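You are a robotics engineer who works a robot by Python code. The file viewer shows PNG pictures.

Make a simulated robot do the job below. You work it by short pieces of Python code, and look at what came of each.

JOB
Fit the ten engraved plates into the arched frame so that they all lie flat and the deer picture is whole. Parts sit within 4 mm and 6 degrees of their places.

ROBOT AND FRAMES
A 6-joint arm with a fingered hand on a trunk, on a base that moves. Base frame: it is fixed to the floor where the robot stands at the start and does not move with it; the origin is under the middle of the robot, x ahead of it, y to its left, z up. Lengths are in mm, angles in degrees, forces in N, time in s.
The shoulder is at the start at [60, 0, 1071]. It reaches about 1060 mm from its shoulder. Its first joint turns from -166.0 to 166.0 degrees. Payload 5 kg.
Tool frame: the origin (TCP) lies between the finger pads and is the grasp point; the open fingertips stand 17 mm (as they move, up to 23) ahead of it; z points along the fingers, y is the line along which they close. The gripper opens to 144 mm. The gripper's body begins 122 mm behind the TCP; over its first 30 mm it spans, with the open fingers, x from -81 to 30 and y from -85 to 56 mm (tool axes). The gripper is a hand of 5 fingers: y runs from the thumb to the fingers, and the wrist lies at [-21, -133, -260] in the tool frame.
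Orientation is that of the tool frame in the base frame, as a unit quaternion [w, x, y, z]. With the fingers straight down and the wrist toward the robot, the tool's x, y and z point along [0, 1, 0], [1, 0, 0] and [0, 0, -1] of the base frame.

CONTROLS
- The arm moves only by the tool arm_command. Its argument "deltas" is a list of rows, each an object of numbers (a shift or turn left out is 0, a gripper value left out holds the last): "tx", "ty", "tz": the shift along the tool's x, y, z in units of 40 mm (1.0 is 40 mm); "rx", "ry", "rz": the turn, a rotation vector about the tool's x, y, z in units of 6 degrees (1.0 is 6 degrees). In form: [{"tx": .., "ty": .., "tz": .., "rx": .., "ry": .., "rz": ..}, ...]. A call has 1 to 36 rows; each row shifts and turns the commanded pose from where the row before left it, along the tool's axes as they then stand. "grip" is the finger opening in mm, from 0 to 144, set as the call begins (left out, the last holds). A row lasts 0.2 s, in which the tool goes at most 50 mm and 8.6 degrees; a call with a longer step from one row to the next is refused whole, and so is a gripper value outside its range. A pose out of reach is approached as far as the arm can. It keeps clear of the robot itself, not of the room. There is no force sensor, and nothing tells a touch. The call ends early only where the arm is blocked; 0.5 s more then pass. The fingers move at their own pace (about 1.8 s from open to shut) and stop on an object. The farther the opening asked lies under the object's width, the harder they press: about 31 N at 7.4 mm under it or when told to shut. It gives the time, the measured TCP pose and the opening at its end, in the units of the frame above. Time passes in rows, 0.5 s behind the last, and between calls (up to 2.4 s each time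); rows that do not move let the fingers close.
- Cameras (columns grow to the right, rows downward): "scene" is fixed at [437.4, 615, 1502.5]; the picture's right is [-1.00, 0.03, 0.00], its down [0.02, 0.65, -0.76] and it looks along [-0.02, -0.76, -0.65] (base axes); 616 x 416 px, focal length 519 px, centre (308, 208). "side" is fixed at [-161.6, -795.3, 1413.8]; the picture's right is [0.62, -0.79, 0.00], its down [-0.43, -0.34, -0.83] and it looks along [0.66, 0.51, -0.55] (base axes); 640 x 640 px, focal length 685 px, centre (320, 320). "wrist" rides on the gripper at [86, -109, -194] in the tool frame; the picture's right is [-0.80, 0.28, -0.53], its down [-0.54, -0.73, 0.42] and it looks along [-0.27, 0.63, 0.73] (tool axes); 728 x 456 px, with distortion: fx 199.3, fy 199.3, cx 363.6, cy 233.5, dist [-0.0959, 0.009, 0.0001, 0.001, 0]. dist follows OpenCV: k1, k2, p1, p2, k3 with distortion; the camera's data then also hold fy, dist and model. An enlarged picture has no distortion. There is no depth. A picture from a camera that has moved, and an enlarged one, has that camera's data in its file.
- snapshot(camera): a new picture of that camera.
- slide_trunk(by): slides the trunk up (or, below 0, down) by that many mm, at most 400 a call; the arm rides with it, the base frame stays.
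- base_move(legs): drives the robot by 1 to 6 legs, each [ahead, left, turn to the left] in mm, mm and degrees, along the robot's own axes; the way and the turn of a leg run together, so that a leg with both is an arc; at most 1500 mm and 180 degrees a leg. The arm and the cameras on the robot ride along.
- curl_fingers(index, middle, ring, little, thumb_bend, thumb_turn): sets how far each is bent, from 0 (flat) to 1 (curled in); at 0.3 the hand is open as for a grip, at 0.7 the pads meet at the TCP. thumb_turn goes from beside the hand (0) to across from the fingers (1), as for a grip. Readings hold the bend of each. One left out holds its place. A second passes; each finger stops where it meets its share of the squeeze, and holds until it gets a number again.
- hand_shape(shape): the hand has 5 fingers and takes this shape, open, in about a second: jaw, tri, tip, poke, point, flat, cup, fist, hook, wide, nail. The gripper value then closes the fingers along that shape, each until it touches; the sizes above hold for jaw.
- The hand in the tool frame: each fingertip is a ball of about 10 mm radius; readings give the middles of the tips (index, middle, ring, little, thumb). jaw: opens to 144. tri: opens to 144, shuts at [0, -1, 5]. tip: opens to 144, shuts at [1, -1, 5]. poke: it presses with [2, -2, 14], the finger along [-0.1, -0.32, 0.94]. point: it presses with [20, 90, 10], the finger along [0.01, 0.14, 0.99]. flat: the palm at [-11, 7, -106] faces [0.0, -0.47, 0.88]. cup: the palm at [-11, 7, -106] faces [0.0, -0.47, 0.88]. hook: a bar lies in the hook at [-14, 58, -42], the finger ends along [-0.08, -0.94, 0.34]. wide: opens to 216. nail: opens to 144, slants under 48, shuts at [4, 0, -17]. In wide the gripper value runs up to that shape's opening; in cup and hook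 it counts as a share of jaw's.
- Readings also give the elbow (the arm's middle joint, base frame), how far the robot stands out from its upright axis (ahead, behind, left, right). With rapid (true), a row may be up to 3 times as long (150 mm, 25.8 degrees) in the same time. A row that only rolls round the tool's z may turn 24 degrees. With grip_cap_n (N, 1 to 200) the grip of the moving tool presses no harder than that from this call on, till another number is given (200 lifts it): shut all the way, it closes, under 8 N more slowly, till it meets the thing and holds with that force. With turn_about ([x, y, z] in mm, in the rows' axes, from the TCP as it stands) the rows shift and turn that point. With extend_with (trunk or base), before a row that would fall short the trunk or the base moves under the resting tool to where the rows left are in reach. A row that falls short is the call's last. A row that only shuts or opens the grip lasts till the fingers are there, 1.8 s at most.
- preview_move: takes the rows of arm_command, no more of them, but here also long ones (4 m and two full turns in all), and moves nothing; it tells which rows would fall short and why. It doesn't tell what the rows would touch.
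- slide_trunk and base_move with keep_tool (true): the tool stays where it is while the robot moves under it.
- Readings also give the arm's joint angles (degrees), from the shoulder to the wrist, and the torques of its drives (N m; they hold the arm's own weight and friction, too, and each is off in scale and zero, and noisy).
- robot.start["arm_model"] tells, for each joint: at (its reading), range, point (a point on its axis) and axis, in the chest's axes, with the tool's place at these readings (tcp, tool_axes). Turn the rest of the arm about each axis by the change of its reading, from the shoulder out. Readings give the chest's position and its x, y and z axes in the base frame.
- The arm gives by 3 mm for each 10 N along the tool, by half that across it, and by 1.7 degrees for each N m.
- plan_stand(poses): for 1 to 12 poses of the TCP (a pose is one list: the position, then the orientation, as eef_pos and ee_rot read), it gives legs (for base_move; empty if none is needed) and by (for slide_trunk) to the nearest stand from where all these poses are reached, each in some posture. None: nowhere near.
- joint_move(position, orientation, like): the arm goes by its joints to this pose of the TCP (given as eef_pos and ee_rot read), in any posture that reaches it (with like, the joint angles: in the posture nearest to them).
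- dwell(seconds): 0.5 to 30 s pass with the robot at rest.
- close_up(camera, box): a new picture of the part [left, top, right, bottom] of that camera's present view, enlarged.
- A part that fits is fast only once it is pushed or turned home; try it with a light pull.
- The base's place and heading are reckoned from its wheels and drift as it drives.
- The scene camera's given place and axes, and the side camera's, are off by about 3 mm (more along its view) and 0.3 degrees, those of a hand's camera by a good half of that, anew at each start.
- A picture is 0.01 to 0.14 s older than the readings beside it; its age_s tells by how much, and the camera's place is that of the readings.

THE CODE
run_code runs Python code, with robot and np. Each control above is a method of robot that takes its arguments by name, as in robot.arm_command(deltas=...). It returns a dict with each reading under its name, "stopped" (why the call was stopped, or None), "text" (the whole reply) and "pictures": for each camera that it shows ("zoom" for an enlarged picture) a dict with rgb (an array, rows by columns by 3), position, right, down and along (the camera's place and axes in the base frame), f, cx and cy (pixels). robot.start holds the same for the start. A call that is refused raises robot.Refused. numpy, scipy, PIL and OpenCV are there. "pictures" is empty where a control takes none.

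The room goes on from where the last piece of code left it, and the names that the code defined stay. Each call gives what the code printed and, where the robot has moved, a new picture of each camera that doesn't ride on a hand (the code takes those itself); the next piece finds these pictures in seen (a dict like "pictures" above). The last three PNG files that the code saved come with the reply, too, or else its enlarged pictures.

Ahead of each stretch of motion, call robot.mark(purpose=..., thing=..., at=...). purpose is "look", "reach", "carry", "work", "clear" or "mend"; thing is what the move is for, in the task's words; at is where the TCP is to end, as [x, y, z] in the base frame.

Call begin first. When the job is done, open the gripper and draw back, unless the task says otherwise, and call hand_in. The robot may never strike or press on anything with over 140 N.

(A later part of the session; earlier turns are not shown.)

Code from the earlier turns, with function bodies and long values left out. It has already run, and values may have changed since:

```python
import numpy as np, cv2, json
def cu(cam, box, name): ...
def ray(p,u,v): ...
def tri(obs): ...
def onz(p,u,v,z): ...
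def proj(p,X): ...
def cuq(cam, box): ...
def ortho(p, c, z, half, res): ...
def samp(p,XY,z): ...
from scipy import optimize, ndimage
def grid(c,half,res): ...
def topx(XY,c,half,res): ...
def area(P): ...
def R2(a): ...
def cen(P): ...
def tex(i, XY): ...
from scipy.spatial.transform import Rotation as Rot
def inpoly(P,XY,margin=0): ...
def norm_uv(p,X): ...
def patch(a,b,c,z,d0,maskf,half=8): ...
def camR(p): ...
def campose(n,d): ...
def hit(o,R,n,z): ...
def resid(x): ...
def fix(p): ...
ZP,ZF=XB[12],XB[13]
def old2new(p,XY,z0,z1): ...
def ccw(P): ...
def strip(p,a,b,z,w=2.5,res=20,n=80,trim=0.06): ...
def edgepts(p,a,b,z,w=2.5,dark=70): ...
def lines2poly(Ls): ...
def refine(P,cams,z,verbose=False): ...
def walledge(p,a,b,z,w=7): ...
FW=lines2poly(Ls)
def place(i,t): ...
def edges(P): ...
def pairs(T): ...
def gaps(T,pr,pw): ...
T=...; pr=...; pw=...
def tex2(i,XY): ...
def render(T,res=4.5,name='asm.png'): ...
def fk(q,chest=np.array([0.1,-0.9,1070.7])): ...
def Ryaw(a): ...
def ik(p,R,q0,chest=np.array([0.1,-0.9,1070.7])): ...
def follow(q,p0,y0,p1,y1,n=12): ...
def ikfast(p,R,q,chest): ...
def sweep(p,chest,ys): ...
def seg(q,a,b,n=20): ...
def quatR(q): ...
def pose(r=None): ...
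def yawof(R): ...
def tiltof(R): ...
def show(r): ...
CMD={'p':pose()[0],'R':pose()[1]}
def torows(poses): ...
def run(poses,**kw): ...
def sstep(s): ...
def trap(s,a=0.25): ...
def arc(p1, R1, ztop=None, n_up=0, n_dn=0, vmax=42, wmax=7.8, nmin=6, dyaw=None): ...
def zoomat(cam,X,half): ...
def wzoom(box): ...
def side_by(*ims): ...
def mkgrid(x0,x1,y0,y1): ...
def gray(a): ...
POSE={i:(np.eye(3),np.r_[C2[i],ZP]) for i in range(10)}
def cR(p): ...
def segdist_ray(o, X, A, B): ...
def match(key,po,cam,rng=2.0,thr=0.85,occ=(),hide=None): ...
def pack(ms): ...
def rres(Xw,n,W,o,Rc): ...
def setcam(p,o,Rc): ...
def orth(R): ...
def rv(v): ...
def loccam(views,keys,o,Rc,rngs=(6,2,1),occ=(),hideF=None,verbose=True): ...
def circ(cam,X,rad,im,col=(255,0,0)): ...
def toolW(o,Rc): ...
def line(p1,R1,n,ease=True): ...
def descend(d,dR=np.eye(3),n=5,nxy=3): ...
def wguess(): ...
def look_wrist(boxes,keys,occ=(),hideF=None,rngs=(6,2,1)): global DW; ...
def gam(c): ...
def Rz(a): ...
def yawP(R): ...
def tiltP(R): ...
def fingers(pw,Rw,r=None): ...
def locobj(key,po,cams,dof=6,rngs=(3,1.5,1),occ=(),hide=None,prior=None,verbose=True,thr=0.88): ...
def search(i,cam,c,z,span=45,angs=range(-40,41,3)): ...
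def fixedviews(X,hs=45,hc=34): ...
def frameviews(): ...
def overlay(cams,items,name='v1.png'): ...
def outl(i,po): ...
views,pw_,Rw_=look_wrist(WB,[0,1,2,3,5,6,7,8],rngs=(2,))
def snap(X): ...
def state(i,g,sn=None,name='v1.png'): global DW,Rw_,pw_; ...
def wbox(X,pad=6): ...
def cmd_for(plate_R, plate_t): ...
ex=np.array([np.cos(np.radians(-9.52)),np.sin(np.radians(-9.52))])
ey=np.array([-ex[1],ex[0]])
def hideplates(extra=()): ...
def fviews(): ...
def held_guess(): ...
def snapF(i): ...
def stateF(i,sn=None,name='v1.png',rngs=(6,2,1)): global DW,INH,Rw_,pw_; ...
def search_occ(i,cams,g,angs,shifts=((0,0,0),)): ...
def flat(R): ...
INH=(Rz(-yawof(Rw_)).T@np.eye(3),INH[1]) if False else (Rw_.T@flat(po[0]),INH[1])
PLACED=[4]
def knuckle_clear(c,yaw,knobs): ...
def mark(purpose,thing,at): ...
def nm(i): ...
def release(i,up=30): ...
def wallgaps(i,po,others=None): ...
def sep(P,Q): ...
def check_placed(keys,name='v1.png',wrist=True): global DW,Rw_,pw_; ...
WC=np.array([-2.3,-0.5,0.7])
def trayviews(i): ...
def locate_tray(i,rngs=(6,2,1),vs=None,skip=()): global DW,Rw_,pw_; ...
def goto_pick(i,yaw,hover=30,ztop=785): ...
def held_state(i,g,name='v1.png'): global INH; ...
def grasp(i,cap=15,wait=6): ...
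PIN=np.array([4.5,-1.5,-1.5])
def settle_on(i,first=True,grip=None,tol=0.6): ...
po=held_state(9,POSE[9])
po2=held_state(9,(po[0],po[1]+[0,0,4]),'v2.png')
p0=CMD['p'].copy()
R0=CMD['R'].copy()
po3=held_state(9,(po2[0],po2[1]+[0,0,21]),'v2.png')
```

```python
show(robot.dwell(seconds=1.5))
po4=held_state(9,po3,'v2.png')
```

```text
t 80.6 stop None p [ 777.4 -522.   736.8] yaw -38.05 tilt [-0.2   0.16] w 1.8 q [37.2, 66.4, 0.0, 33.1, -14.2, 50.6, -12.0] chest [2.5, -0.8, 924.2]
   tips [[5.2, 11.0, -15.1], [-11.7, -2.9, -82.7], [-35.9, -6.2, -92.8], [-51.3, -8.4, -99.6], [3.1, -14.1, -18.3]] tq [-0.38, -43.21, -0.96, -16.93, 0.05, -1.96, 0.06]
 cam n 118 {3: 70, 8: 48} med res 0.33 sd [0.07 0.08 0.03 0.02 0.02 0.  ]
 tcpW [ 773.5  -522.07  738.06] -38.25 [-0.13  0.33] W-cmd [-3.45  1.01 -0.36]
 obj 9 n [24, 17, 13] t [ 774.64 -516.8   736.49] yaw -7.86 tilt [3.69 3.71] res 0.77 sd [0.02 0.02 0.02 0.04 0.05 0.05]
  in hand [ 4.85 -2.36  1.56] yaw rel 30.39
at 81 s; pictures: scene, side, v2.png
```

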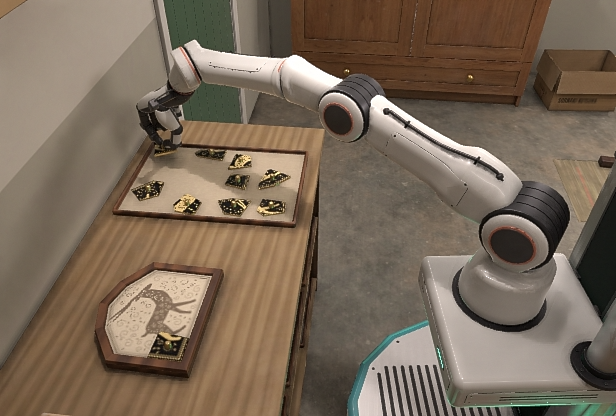

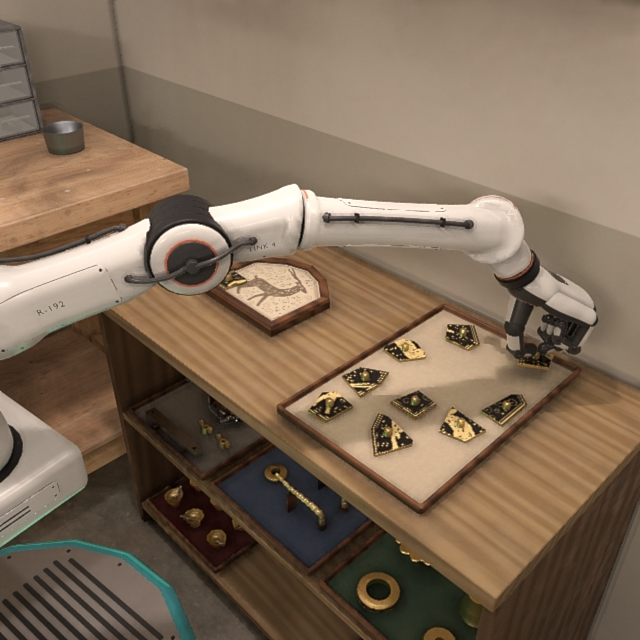

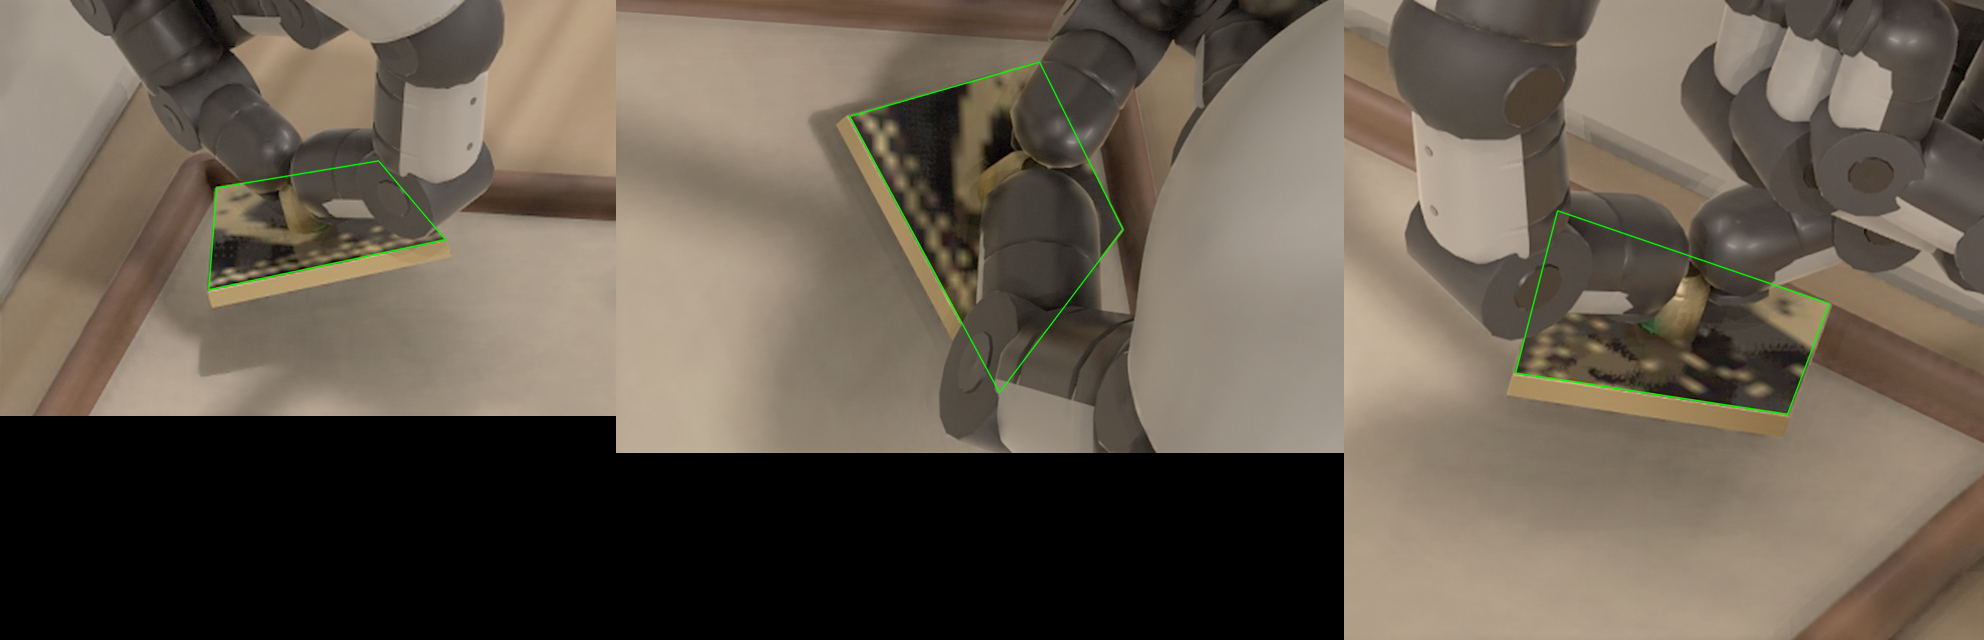

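```python
def carry(i,off,h=13,ztop=None,vmax=38,wmax=7.0,level=1.0,n_up=5):
    R=Rw_@INH[0];Rg=Rz(T[i,0]);Rk=Rz((T[i,0]-yawP(R)))@R
    Rg=Rot.from_rotvec(level*Rot.from_matrix(Rg@Rk.T).as_rotvec()).as_matrix()@Rk
    p1,R1=cmd_for(Rg,np.r_[T[i,1:]+off,ZF+5+h]);p1=p1+(pw_-CMD['p'])-WCF
    dyaw=(yawof(R1)-yawof(CMD['R'])+180)%360-180
    path=arc(p1,R1,ztop=ztop or p1[2]+26,n_up=n_up,n_dn=8,vmax=vmax,wmax=wmax,dyaw=dyaw)
    pv=robot.preview_move(deltas=torows(path[:36]))['text'].split('\n')[0];print(len(path),p1,yawof(R1),tiltof(R1),pv)
    assert 'every row is in reach' in pv and len(path)<=36
    mark('carry',nm(i),p1-[0,0,h]);run(path)
    return stateF(i)
WCF=np.array([-2.6,-1.5,0.7])
po=carry(9,4*ex-4*ey)
if po: print(outl(9,po)[:,2]-5-ZF,wallgaps(9,po))
```

```text
28 [659.95  22.33 736.99] 26.223985456490432 [ 1.73 -4.94] every row is in reach
t 87.1 stop None p [659.1  23.2 738.3] yaw 26.22 tilt [ 1.78 -5.16] w 1.6 q [7.7, 18.7, 0.0, 116.1, 64.5, 26.5, -103.0] chest [1.9, 0.8, 924.4]
   tips [[5.2, 11.0, -15.1], [-11.7, -2.9, -82.7], [-35.9, -6.2, -92.8], [-51.3, -8.4, -99.6], [3.1, -14.1, -18.3]] tq [-0.04, -24.44, -0.73, -13.93, 1.37, 0.74, -0.1]
   cmd [659.95  22.33 736.99] 26.22 err [-0.85  0.87  1.31] [ 0.05 -0.22 -0.01]
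 cam n 101 {'F': 22, 4: 79} med res 0.62 sd [0.05 0.14 0.07 0.03 0.02 0.02]
 obj 9 n [21, 17, 6] t [653.12  24.73 735.88] yaw 56.22 tilt [-0.01  0.43] res 0.75 sd [0.03 0.03 0.03 0.15 0.13 0.1 ]
 tcpW [657.09  21.   737.84] 25.95 [ 1.8  -4.95] W-cmd [-2.86 -1.33  0.84]
 in hand [ 5.11 -2.1   1.73] change [0.26 0.26 0.17] [ 0.6  -0.18 -0.01]
[13.15 13.23 12.87 12.78] {}
at 87 s; pictures: scene, side, v1.png
```

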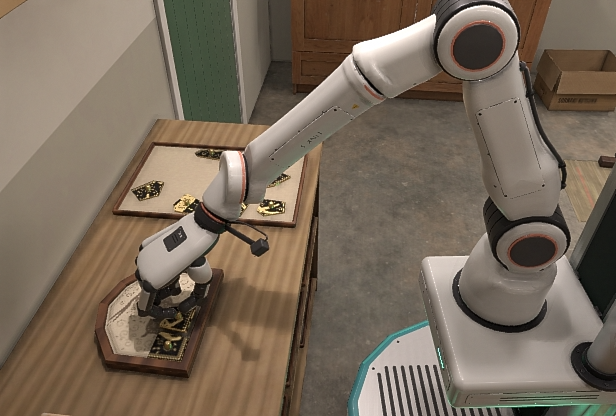

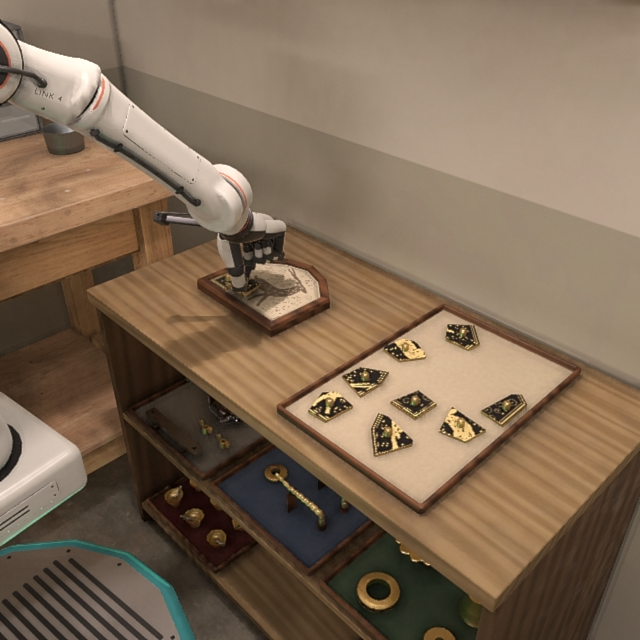

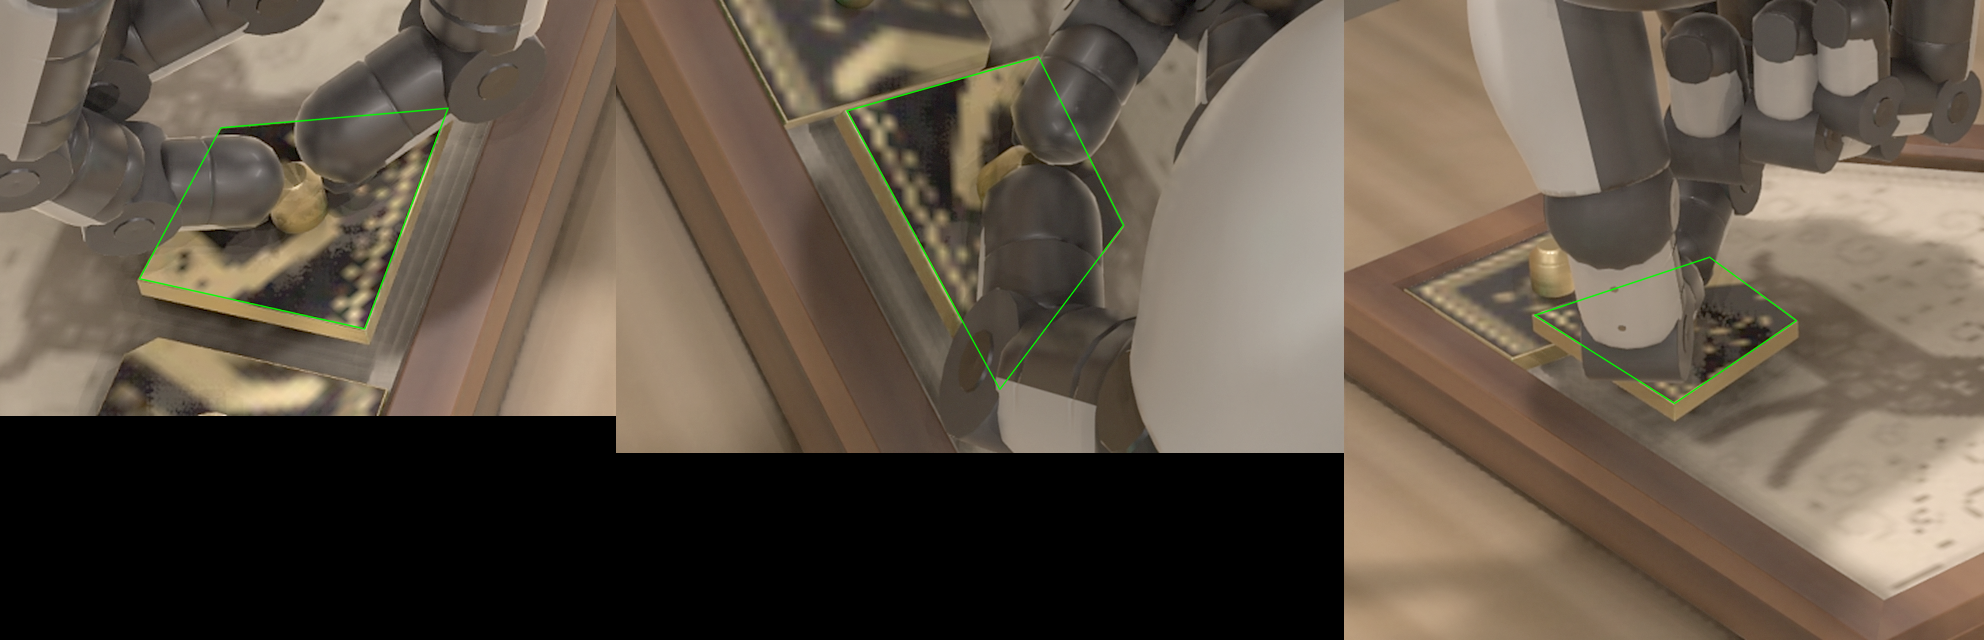

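```python
GP,GW=0.72,0.36
def wallpoly(): return FW@POSE['F'][0][:2,:2].T+POSE['F'][1][:2]
def nominal(i):
    Rf,tf=POSE['F'];return np.r_[T[i,0]+yawP(Rf),Rf[:2,:2]@T[i,1:]+tf[:2]]
def clearances(i,t,others=None):
    P=place(i,t);E=list(edges(P));EW=list(edges(wallpoly()));out=[]
    for a,k,l in pw:
        if a==i: out+=[(EW[l][1]-E[k][1])@EW[l][3]-GW,(EW[l][1]-E[k][2])@EW[l][3]-GW]
    for a,k,b,l in pr:
        if b==i: a,k,b,l=b,l,a,k
        if a!=i or b not in (PLACED if others is None else others): continue
        F=list(edges(outl(b,POSE[b])[:,:2]))[l];out+=[(F[1]-E[k][1])@-F[3]-GP,(F[1]-E[k][2])@-F[3]-GP]
    return np.array(out)
def packgoal(i,v):
    t0=nominal(i);v=np.array(v)/np.linalg.norm(v)
    r=optimize.minimize(lambda x:-x[1:]@v+4*x[0]**2+0.05*x[1:]@x[1:],np.zeros(3),constraints=dict(type='ineq',fun=lambda x:clearances(i,t0+x)),bounds=[(-1,1),(-2.6,2.6),(-2.6,2.6)],method='SLSQP')
    return t0+r.x
def droppose(i,goal,want=2.5):
    r=optimize.minimize(lambda x:-x[2]+0.03*x[:2]@x[:2],np.zeros(3),constraints=dict(type='ineq',fun=lambda x:clearances(i,goal+np.r_[0,x[:2]])-x[2]),bounds=[(-7,7),(-7,7),(-2,want)],method='SLSQP')
    return goal+np.r_[0,r.x[:2]],r.x[2]
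PACK={9:-ex+ey,3:-0.6*ex+ey,1:ex+ey,2:-0.5*ex+ey,0:-ex+ey,6:ex+ey,7:ey,8:ex+0.3*ey,5:ex+ey}
def toplate(po,t,z,level=0.0):
    # commanded pose that moves the held plate from po to planar pose t and height z
    dy=(t[0]-yawP(po[0])+180)%360-180;Rk=Rz(dy)@po[0]
    Rg=Rot.from_rotvec(level*Rot.from_matrix(Rz(t[0])@Rk.T).as_rotvec()).as_matrix()@Rk
    return cmd_for(Rg,np.r_[t[1:],z])
def seat(i,po,over=0.5,level=0.0,slide=True,want=2.5):
    goal=packgoal(i,PACK[i]);drop,cl=droppose(i,goal,want);print(' goal off',goal-nominal(i),'drop off',drop-goal,'clear %.2f'%cl)
    u=goal[1:]-drop[1:];u=u/max(np.linalg.norm(u),1e-6)
    pd,Rd=toplate(po,drop,ZF+5-0.2,level);pg,Rg=toplate(po,goal+np.r_[0,over*u],ZF+5-0.2,level)
    path=descend(pd-CMD['p'],Rd@CMD['R'].T,n=5,nxy=2)
    if slide: path+=[(pd+(pg-pd)*s,Rg) for s in (0.3,0.75,1)]
    mark('carry',nm(i),path[-1][0]);run(path)
    global INH
    q=stateF(i,rngs=(3,1))
    if q is not None: print(' off goal',q[1][:2]-goal[1:],'%.2f'%((yawP(q[0])-goal[0]+180)%360-180),'z',outl(i,q)[:,2]-5-ZF,wallgaps(i,q))
    return q,goal
print(clearances(9,nominal(9)))
po,goal=seat(9,po)
```

```text
[0.83 0.76 1.29 1.15]
 goal off [ 0.07 -0.58  1.39] drop off [ 0.    2.   -3.18] clear 2.50
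t 89.2 stop None p [656.1  27.5 724.7] yaw 25.96 tilt [ 1.83 -5.07] w 1.3 q [7.1, 19.5, 0.0, 117.3, 69.7, 25.3, -107.4] chest [2.0, 0.7, 924.4]
   tips [[5.2, 11.0, -15.1], [-11.7, -2.9, -82.7], [-35.9, -6.2, -92.8], [-51.3, -8.4, -99.6], [3.1, -14.1, -18.3]] tq [-2.48, -24.06, -0.52, -11.97, 0.98, 1.34, 0.08]
   cmd [655.95  28.24 723.78] 26.29 err [ 0.15 -0.74  0.92] [ 0.12 -0.12 -0.33]
 cam n 122 {'F': 27, 4: 95} med res 0.75 sd [0.04 0.13 0.07 0.02 0.02 0.02]
 obj 9 n [21, 18, 11] t [649.46  29.74 722.89] yaw 56.27 tilt [-0.29 -0.04] res 0.78 sd [0.03 0.02 0.03 0.16 0.1  0.08]
 tcpW [653.24  26.12 724.88] 25.90 [ 1.75 -5.  ] W-cmd [-2.7  -2.12  1.1 ]
 in hand [ 4.93 -2.    1.76] change [-0.18  0.1   0.03] [-0.28 -0.39 -0.15]
 off goal [ 0.07 -0.47] -0.02 z [-0.14  0.15  0.16 -0.03] {'w6': array([0.5 , 0.52]), 4: np.float64(1.15)}
at 89 s; pictures: scene, side, v1.png
```

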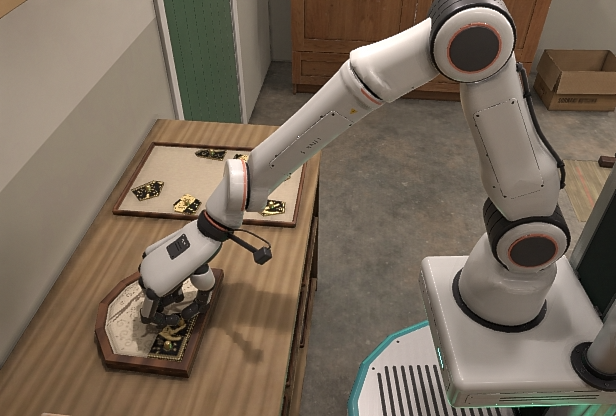

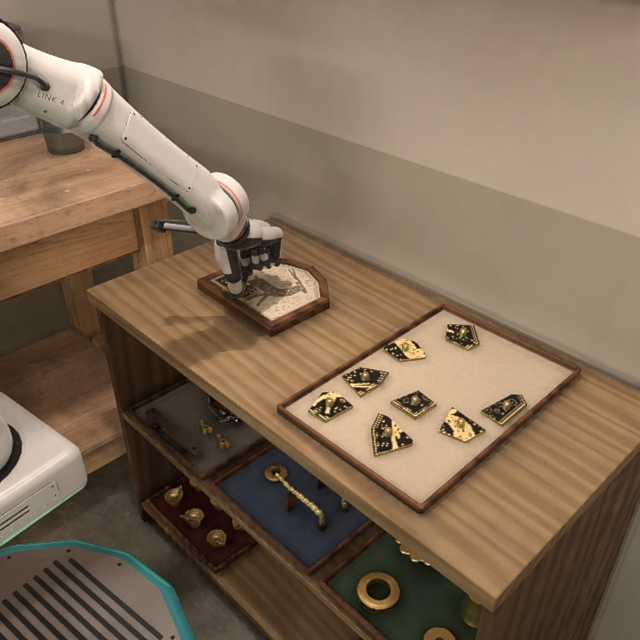

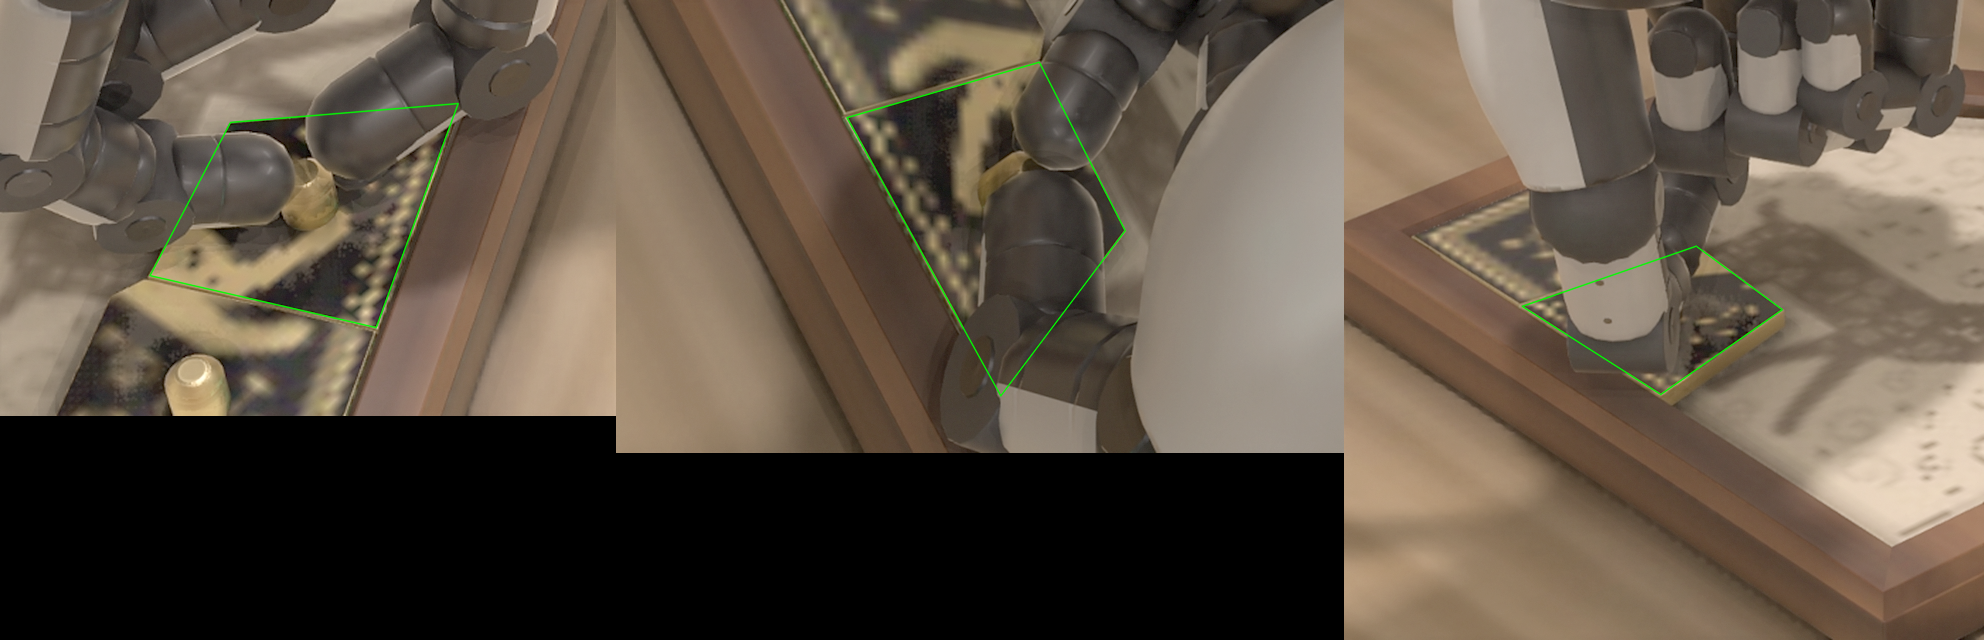

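```python
def finish(i,po,keys=None,up=26):
    POSE[i]=(Rz(yawP(po[0])),np.r_[po[1][:2],ZF+5]);PLACED.append(i)
    release(i,up);check_placed(keys or PLACED)
finish(9,po)
```

```text
t 91.5 stop None p [654.8  28.3 749.7] yaw 25.96 tilt [ 1.83 -5.07] w 22.1 q [7.3, 16.7, 0.0, 116.6, 61.2, 26.7, -99.2] chest [1.8, 0.8, 924.4]
   tips [[4.0, 22.3, -14.7], [-11.5, -5.5, -66.3], [-35.3, -9.7, -79.3], [-52.0, -12.1, -86.7], [2.5, -21.8, -17.8]] tq [-0.03, -23.8, -0.56, -13.84, 1.34, 0.38, -0.05]
   cmd [655.95  28.24 749.78] 26.29 err [-1.15  0.06 -0.08] [ 0.12 -0.12 -0.33]
 obj F n [188, 73] t [  0.01   0.06 717.86] yaw -0.01 tilt [-0.  0.] res 0.40 sd [0. 0. 0.]
 obj 4 n [26, 59] t [664.28  79.07 722.88] yaw -119.46 tilt [0.03 0.02] res 0.56 sd [0.01 0.01 0.01 0.03 0.03 0.02]
    off nominal [-0.38  0.8 ] 0.11 corner z [-0.   -0.    0.02  0.04  0.02]
 obj 9 n [38, 48] t [649.53  29.92 722.88] yaw 56.33 tilt [ 0.02 -0.01] res 0.45 sd [0.01 0.01 0.01 0.02 0.02 0.02]
    off nominal [-0.43  1.11] 0.11 corner z [0.03 0.01 0.01 0.03]
    gaps 4 {'w5': array([0.38, 0.46]), 'w6': array([0.56, 0.65]), 9: np.float64(0.97)}
    gaps 9 {'w6': array([0.52, 0.57]), 4: np.float64(0.97)}
at 91 s; pictures: scene, side, v1.png
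```

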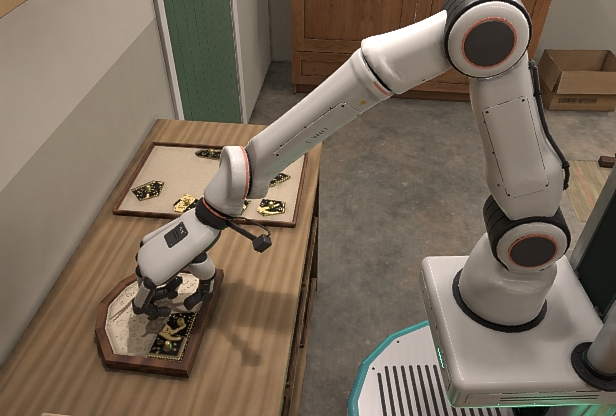

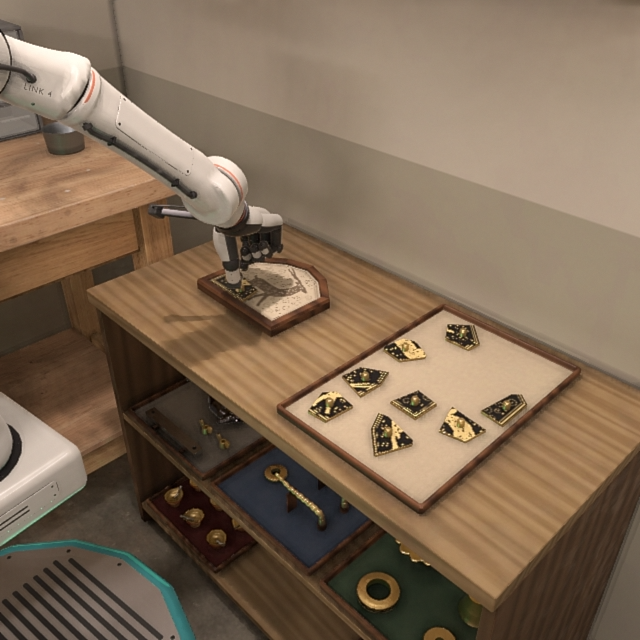

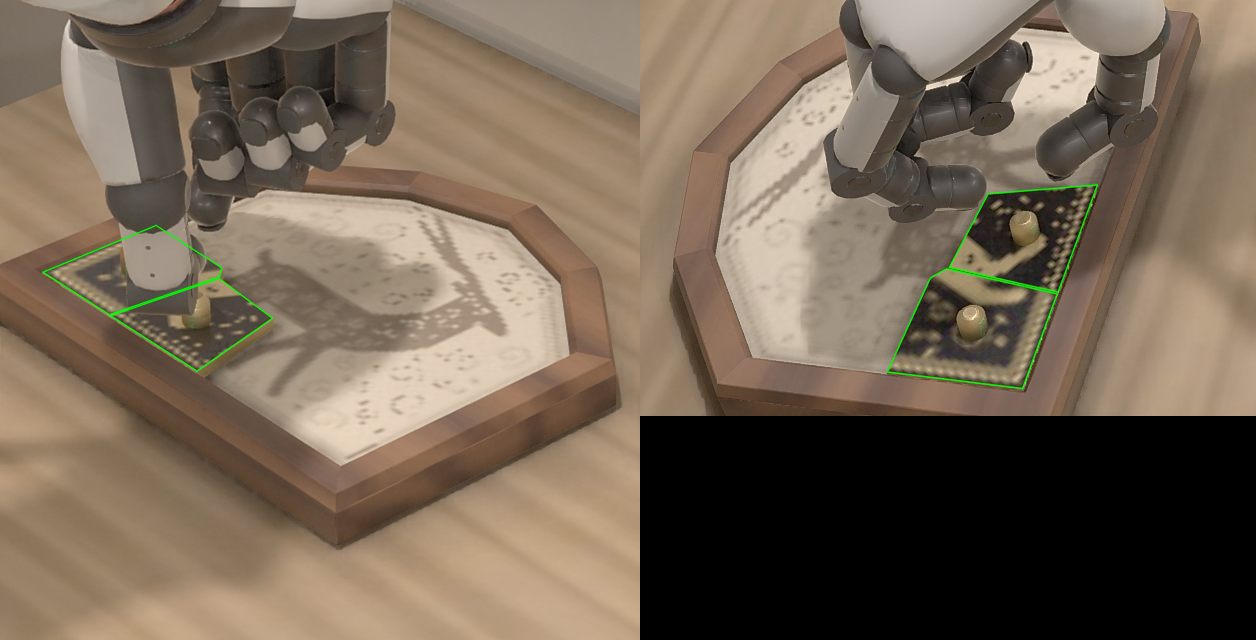

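```python
GP,GW=0.95,0.47
PIN=np.array([4.5,-1.8,-1.8]);WC=np.array([-3.3,0.2,0.8])
def goto_pick(i,yaw,hover=24,ztop=778,n_up=5):
    R=Ryaw(yaw);p=POSE[i][1]-R@PIN-WC
    dyaw=yaw-yawof(CMD['R'])
    path=arc(p+[0,0,hover],R,ztop=ztop,n_up=n_up,n_dn=8,vmax=44,wmax=8.2,dyaw=dyaw)
    pv=robot.preview_move(deltas=torows(path))['text'].split('\n')[0];print(len(path),pv)
    assert 'every row is in reach' in pv
    mark('reach',nm(i),p);run(path)
    cs=fixedviews(POSE[i][1]);q=locobj(i,POSE[i],cs,dof=3,rngs=(5,1.5))
    ok=q is not None
    if ok: print('  moved by',q[1]-POSE[i][1]);POSE[i]=q
    vs=locate_tray(i)
    print('  foot in tool',Rw_.T@(POSE[i][1]-pw_))
    overlay(cs+[v for k,v in vs if k==i],[(outl(i,POSE[i]),(0,255,0))])
    return ok
def settle_on(i,tol=0.65):
    d=POSE[i][1]-(pw_+Rw_@PIN)
    run(descend(d,n=6,nxy=3))
    for k in range(3):
        locate_tray(i,rngs=(3,1));f=Rw_.T@(POSE[i][1]-pw_);print('  foot in tool',f)
        e=f-PIN
        if abs(e[0])<tol and abs(e[1])<1.8 and -1.3<e[2]<0.7 or k==2: break
        run(line(CMD['p']+Rw_@(e*[0.8,0.6,0.7]),CMD['R'],2))
    return e
ok=goto_pick(3,-66)
```

```text
24 every row is in reach
t 97.4 stop None p [ 791.2 -383.1  733.2] yaw -65.76 tilt [-0.11 -0.02] w 21.6 q [22.2, 54.1, 0.0, 55.9, -49.3, 54.7, 48.2] chest [0.6, -0.8, 923.9]
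   tips [[4.0, 22.3, -14.7], [-11.5, -5.5, -66.3], [-35.3, -9.7, -79.3], [-52.0, -12.1, -86.7], [2.5, -21.8, -17.8]] tq [-0.82, -39.35, -0.53, -16.11, -1.64, -1.27, 0.03]
   cmd [ 792.5  -380.69  733.29] -66.00 err [-1.3  -2.41 -0.09] [-0.11 -0.02  0.24]
 obj 3 n [67, 44] t [ 792.58 -377.02  711.89] yaw -0.01 tilt [-0.  0.] res 0.42 sd [0.   0.   0.01]
  moved by [ 0.   -0.01  0.  ]
 cam n 298 {2: 59, 3: 37, 5: 66, 6: 91, 7: 40, 8: 5} med res 0.65 sd [0.01 0.03 0.02 0.01 0.   0.  ]
 tcpW [ 788.05 -382.63  734.41] -66.01 [-0.03  0.18] W-cmd [-4.45 -1.94  1.11]
  foot in tool [ 6.49 -3.26 22.49]
at 97 s; pictures: scene, side, v1.png
```

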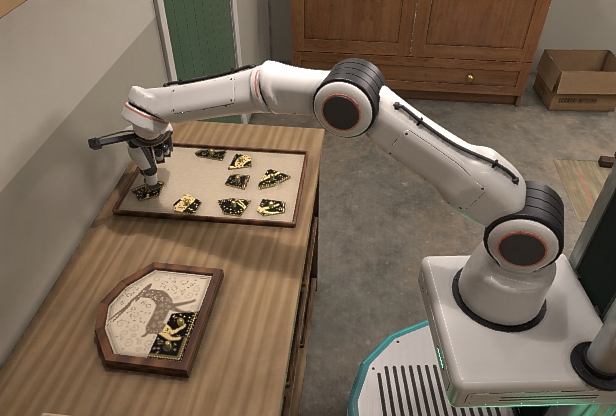

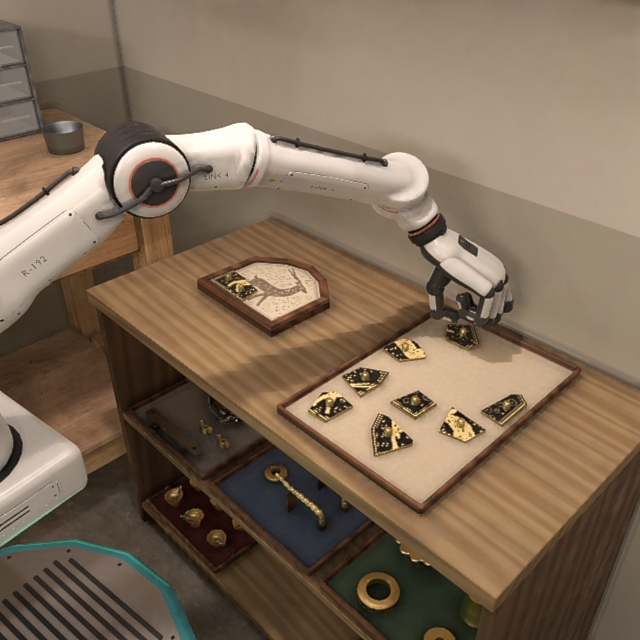

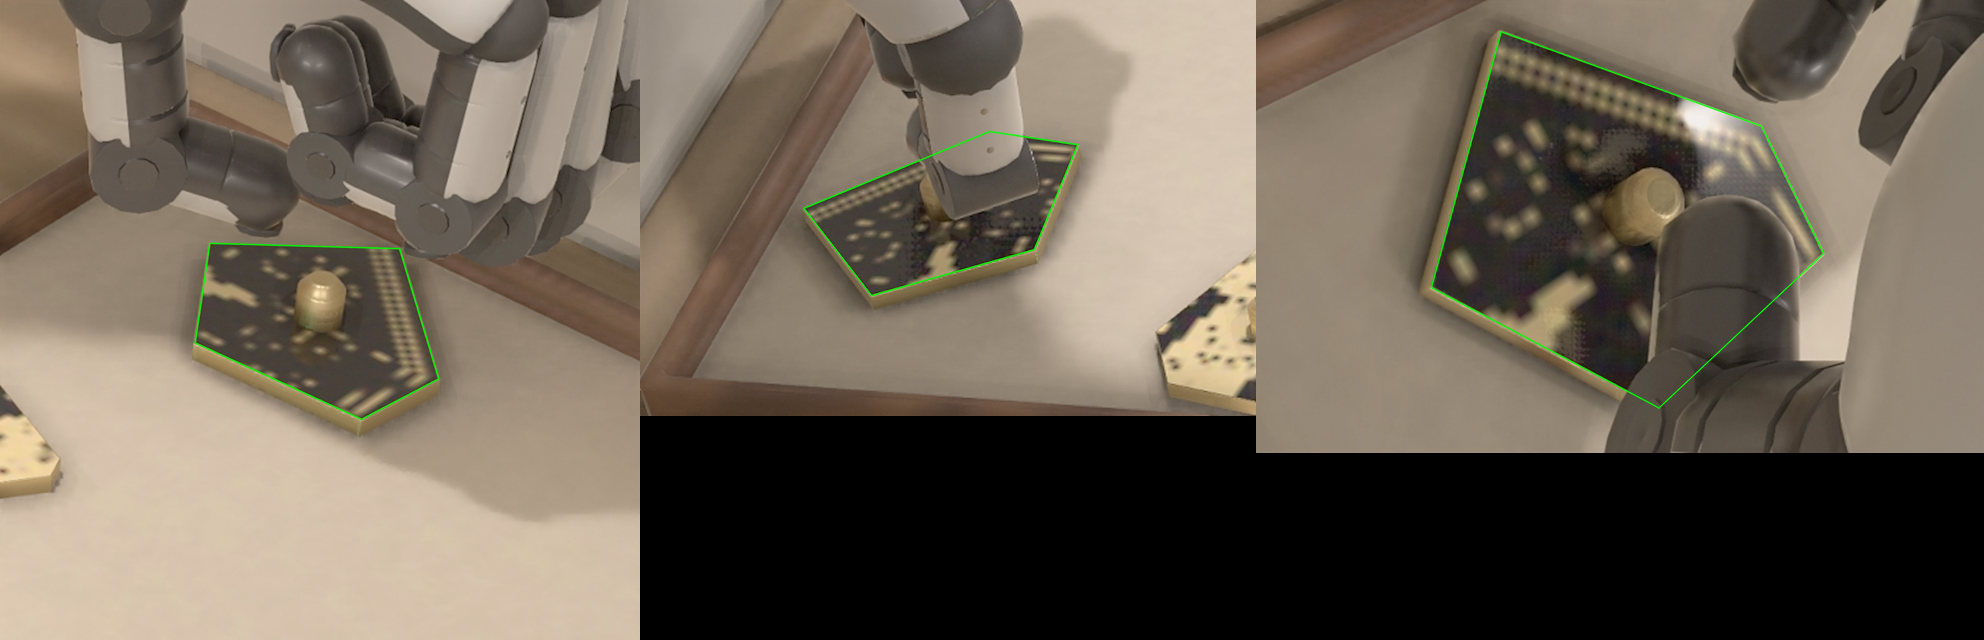

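```python
def pick(i,cap=14):
    e=settle_on(i)
    run([(CMD['p'],CMD['R'])]*6,grip=0,grip_cap_n=cap)
    po=held_state(i,POSE[i])
    mark('carry',nm(i),np.r_[T[i,1:]+[2.6,1.5],724])
    p0=CMD['p'].copy();R0=CMD['R'].copy()
    r=run([(p0+[0,0,z],R0) for z in (1.5,3.5,6.5,11,16,21,25,27)])
    if r['width']<0.5: print('SLIPPED?')
    return held_state(i,(po[0],po[1]+[0,0,23]),'v2.png')
po=pick(3)
```

```text
t 98.9 stop None p [ 793.8 -378.2  709. ] yaw -65.76 tilt [-0.11 -0.02] w 21.6 q [21.9, 55.8, 0.0, 56.5, -50.1, 52.6, 51.0] chest [0.6, -0.9, 923.9]
   tips [[4.0, 22.3, -14.7], [-11.5, -5.5, -66.3], [-35.3, -9.7, -79.3], [-52.0, -12.1, -86.7], [2.5, -21.8, -17.8]] tq [-0.24, -39.26, -0.49, -16.26, -1.52, -1.2, -0.08]
   cmd [ 793.65 -378.56  709.  ] -66.00 err [0.15 0.36 0.  ] [-0.11 -0.02  0.24]
 cam n 251 {2: 60, 3: 32, 5: 65, 6: 83, 7: 8, 8: 3} med res 0.45 sd [0.01 0.02 0.02 0.01 0.   0.  ]
 tcpW [ 789.83 -379.1   709.02] -66.00 [-0.01  0.19] W-cmd [-3.82 -0.54  0.02]
  foot in tool [ 3.35 -0.78 -2.89]
t 99.6 stop None p [ 792.9 -377.8  710.1] yaw -65.76 tilt [-0.09 -0.14] w 21.6 q [22.0, 55.5, 0.0, 57.0, -50.2, 52.4, 51.1] chest [0.5, -0.8, 923.9]
   tips [[4.0, 22.3, -14.7], [-11.5, -5.5, -66.3], [-35.3, -9.7, -79.3], [-52.0, -12.1, -86.7], [2.5, -21.8, -17.8]] tq [0.05, -38.03, -0.4, -16.33, -1.46, -1.07, -0.04]
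   cmd [ 793.06 -379.49  709.76] -66.00 err [-0.16  1.69  0.34] [-0.09 -0.14  0.24]
 cam n 255 {2: 60, 3: 34, 5: 65, 6: 83, 7: 10, 8: 3} med res 0.71 sd [0.01 0.02 0.03 0.01 0.   0.  ]
 tcpW [ 788.53 -379.55  710.15] -65.96 [-0.04  0.15] W-cmd [-4.53 -0.06  0.39]
  foot in tool [ 4.73 -0.66 -1.76]
t 101.7 stop None p [ 793.4 -379.2  711.6] yaw -65.76 tilt [-0.09 -0.14] w 6.0 q [22.0, 55.5, 0.0, 56.9, -50.1, 52.5, 50.9] chest [0.5, -0.8, 923.9]
   tips [[5.1, 10.2, -15.0], [-12.1, -4.7, -73.0], [-35.1, -9.2, -83.4], [-52.3, -9.4, -93.6], [3.0, -15.7, -18.6]] tq [-0.96, -36.57, -0.52, -14.14, -1.17, -0.87, -0.05]
   cmd [ 793.06 -379.49  709.76] -66.00 err [0.34 0.29 1.84] [-0.09 -0.14  0.24]
 cam n 222 {2: 61, 5: 63, 6: 84, 7: 10, 8: 4} med res 0.55 sd [0.02 0.02 0.05 0.01 0.   0.  ]
 tcpW [ 788.82 -379.69  711.  ] -66.00 [-0.02  0.1 ] W-cmd [-4.24 -0.2   1.24]
 obj 3 n [24, 29, 24] t [ 792.26 -375.89  711.78] yaw -0.21 tilt [-0.1   0.14] res 0.83 sd [0.01 0.01 0.01 0.03 0.03 0.03]
  in hand [ 4.68 -2.07 -0.79] yaw rel 65.79
t 103.6 stop None p [ 792.6 -377.9  737.1] yaw -65.76 tilt [-0.11 -0.02] w 0.8 q [21.9, 53.8, 0.0, 56.0, -49.4, 55.0, 48.2] chest [0.7, -0.8, 923.9]
   tips [[4.8, 10.2, -13.9], [-11.4, -3.0, -83.4], [-35.5, -5.8, -94.0], [-52.4, -7.4, -100.1], [2.8, -14.7, -17.2]] tq [-0.74, -39.71, -0.77, -17.28, -1.71, -1.32, 0.02]
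   cmd [ 793.06 -379.49  736.76] -66.00 err [-0.46  1.59  0.34] [-0.11 -0.02  0.24]
 cam n 269 {2: 61, 5: 68, 6: 89, 7: 46, 8: 5} med res 0.54 sd [0.01 0.02 0.05 0.01 0.   0.  ]
 tcpW [ 788.76 -379.46  737.24] -65.99 [-0.06  0.18] W-cmd [-4.3   0.03  0.49]
 obj 3 n [28, 30, 28] t [ 791.97 -374.95  734.44] yaw 6.32 tilt [0.74 3.26] res 0.51 sd [0.01 0.01 0.01 0.02 0.02 0.02]
  in hand [ 4.78 -2.82  2.79] yaw rel 72.31
at 104 s; pictures: scene, side, v1.png, v2.png
```

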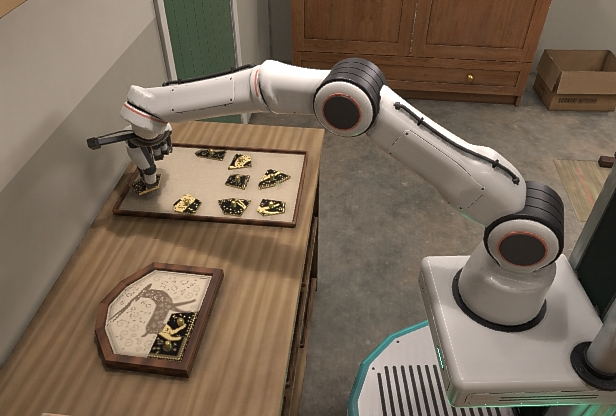

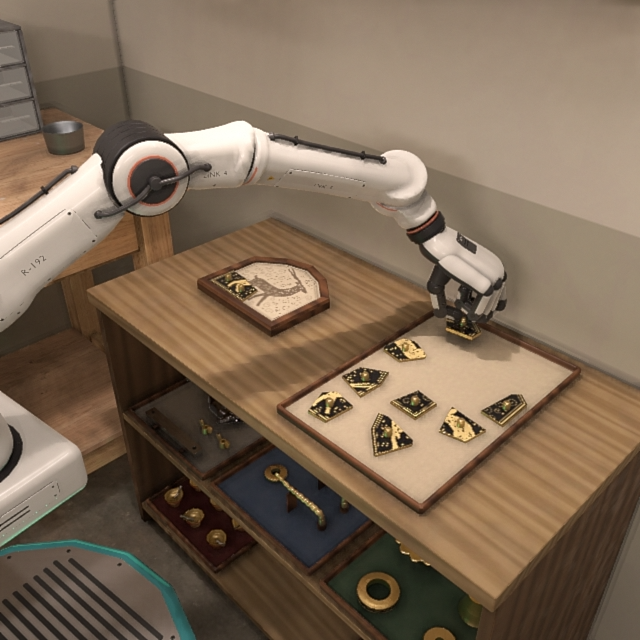

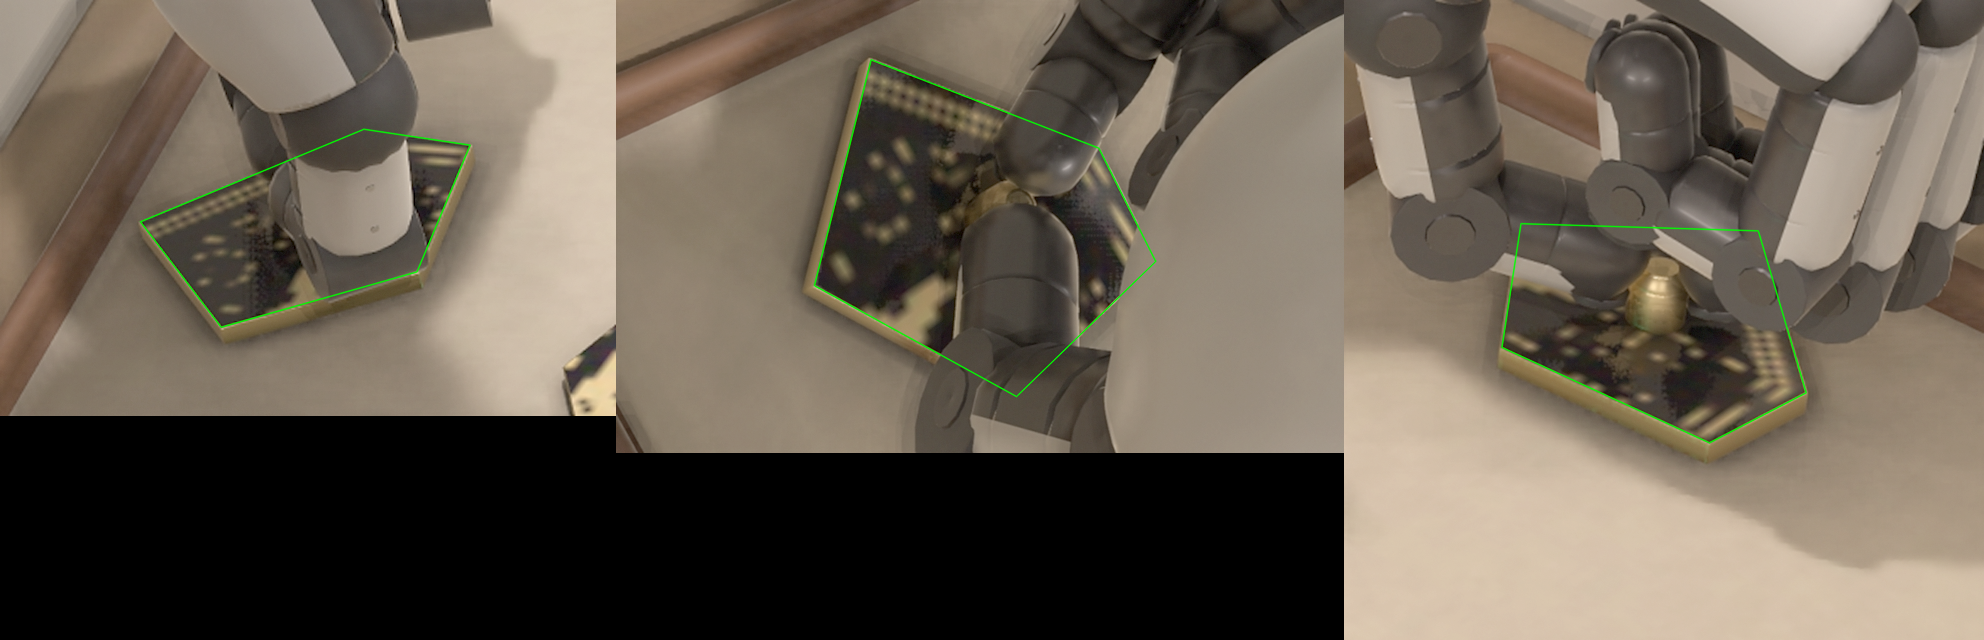

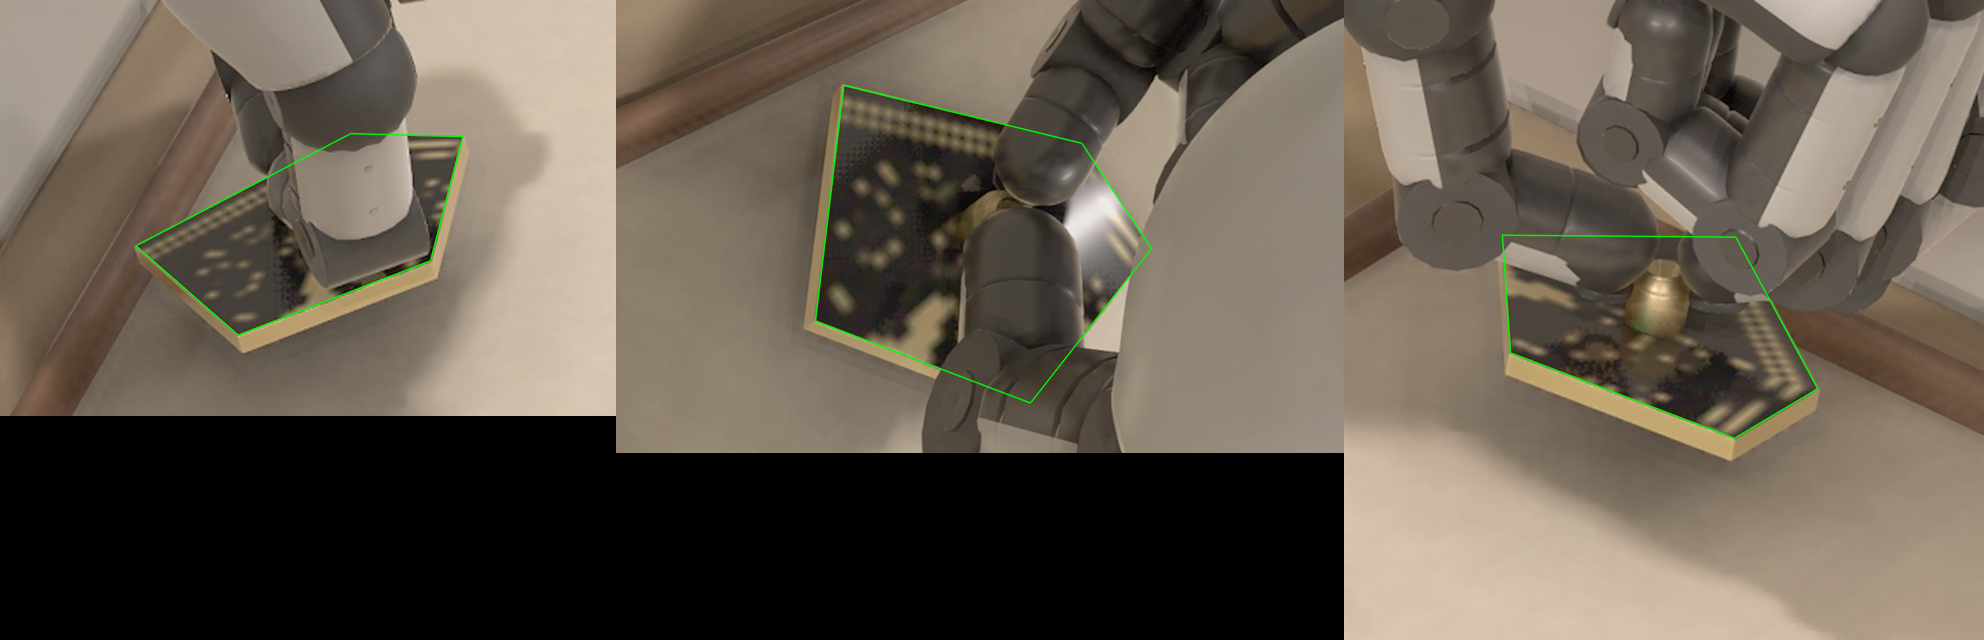

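```python
def carry_auto(i,**kw):
    goal=packgoal(i,PACK[i]);drop,cl=droppose(i,goal);print('goal off',goal-nominal(i),'drop',drop-goal,'%.2f'%cl)
    po=carry(i,drop[1:]-T[i,1:],**kw)
    if po: print(outl(i,po)[:,2]-5-ZF,wallgaps(i,po),'from drop',po[1][:2]-drop[1:],'%.2f'%((yawP(po[0])-drop[0]+180)%360-180))
    return po
po=carry_auto(3,h=12)
```

```text
goal off [-0.   -0.66  0.76] drop [ 0.    1.34 -5.61] 2.41
33 [735.62  63.79 736.83] 61.38160943179672 [3.04 1.39] every row is in reach
t 110.5 stop None p [735.3  64.1 737.6] yaw 61.21 tilt [3.07 1.34] w 0.6 q [6.9, 41.4, 0.0, 78.4, 28.4, 65.6, -110.6] chest [1.7, -0.3, 924.0]
   tips [[4.8, 10.2, -13.9], [-11.4, -3.0, -83.4], [-35.5, -5.8, -94.0], [-52.5, -7.9, -100.8], [2.8, -14.7, -17.2]] tq [-0.14, -34.45, -0.27, -15.2, 2.42, 1.02, 0.0]
   cmd [735.62  63.79 736.83] 61.38 err [-0.32  0.31  0.77] [ 0.02 -0.04 -0.17]
 cam n 456 {'F': 250, 4: 104, 9: 102} med res 0.53 sd [0.04 0.05 0.02 0.01 0.01 0.  ]
 obj 3 n [31, 31, 34] t [727.2   62.86 735.33] yaw 131.78 tilt [-0.82  0.12] res 0.44 sd [0.01 0.01 0.01 0.02 0.04 0.02]
 tcpW [733.01  62.79 738.43] 61.07 [2.86 1.29] W-cmd [-2.61 -0.99  1.59]
 in hand [ 4.98 -2.86  3.23] change [ 0.21 -0.04  0.44] [ 0.59 -0.39  1.63]
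[12.76 12.94 12.44 12.11 12.07] {'w4': array([2.65, 3.61]), 4: np.float64(2.38)} from drop [-0.23  0.62] -1.93
at 111 s; pictures: scene, side, v1.png
```

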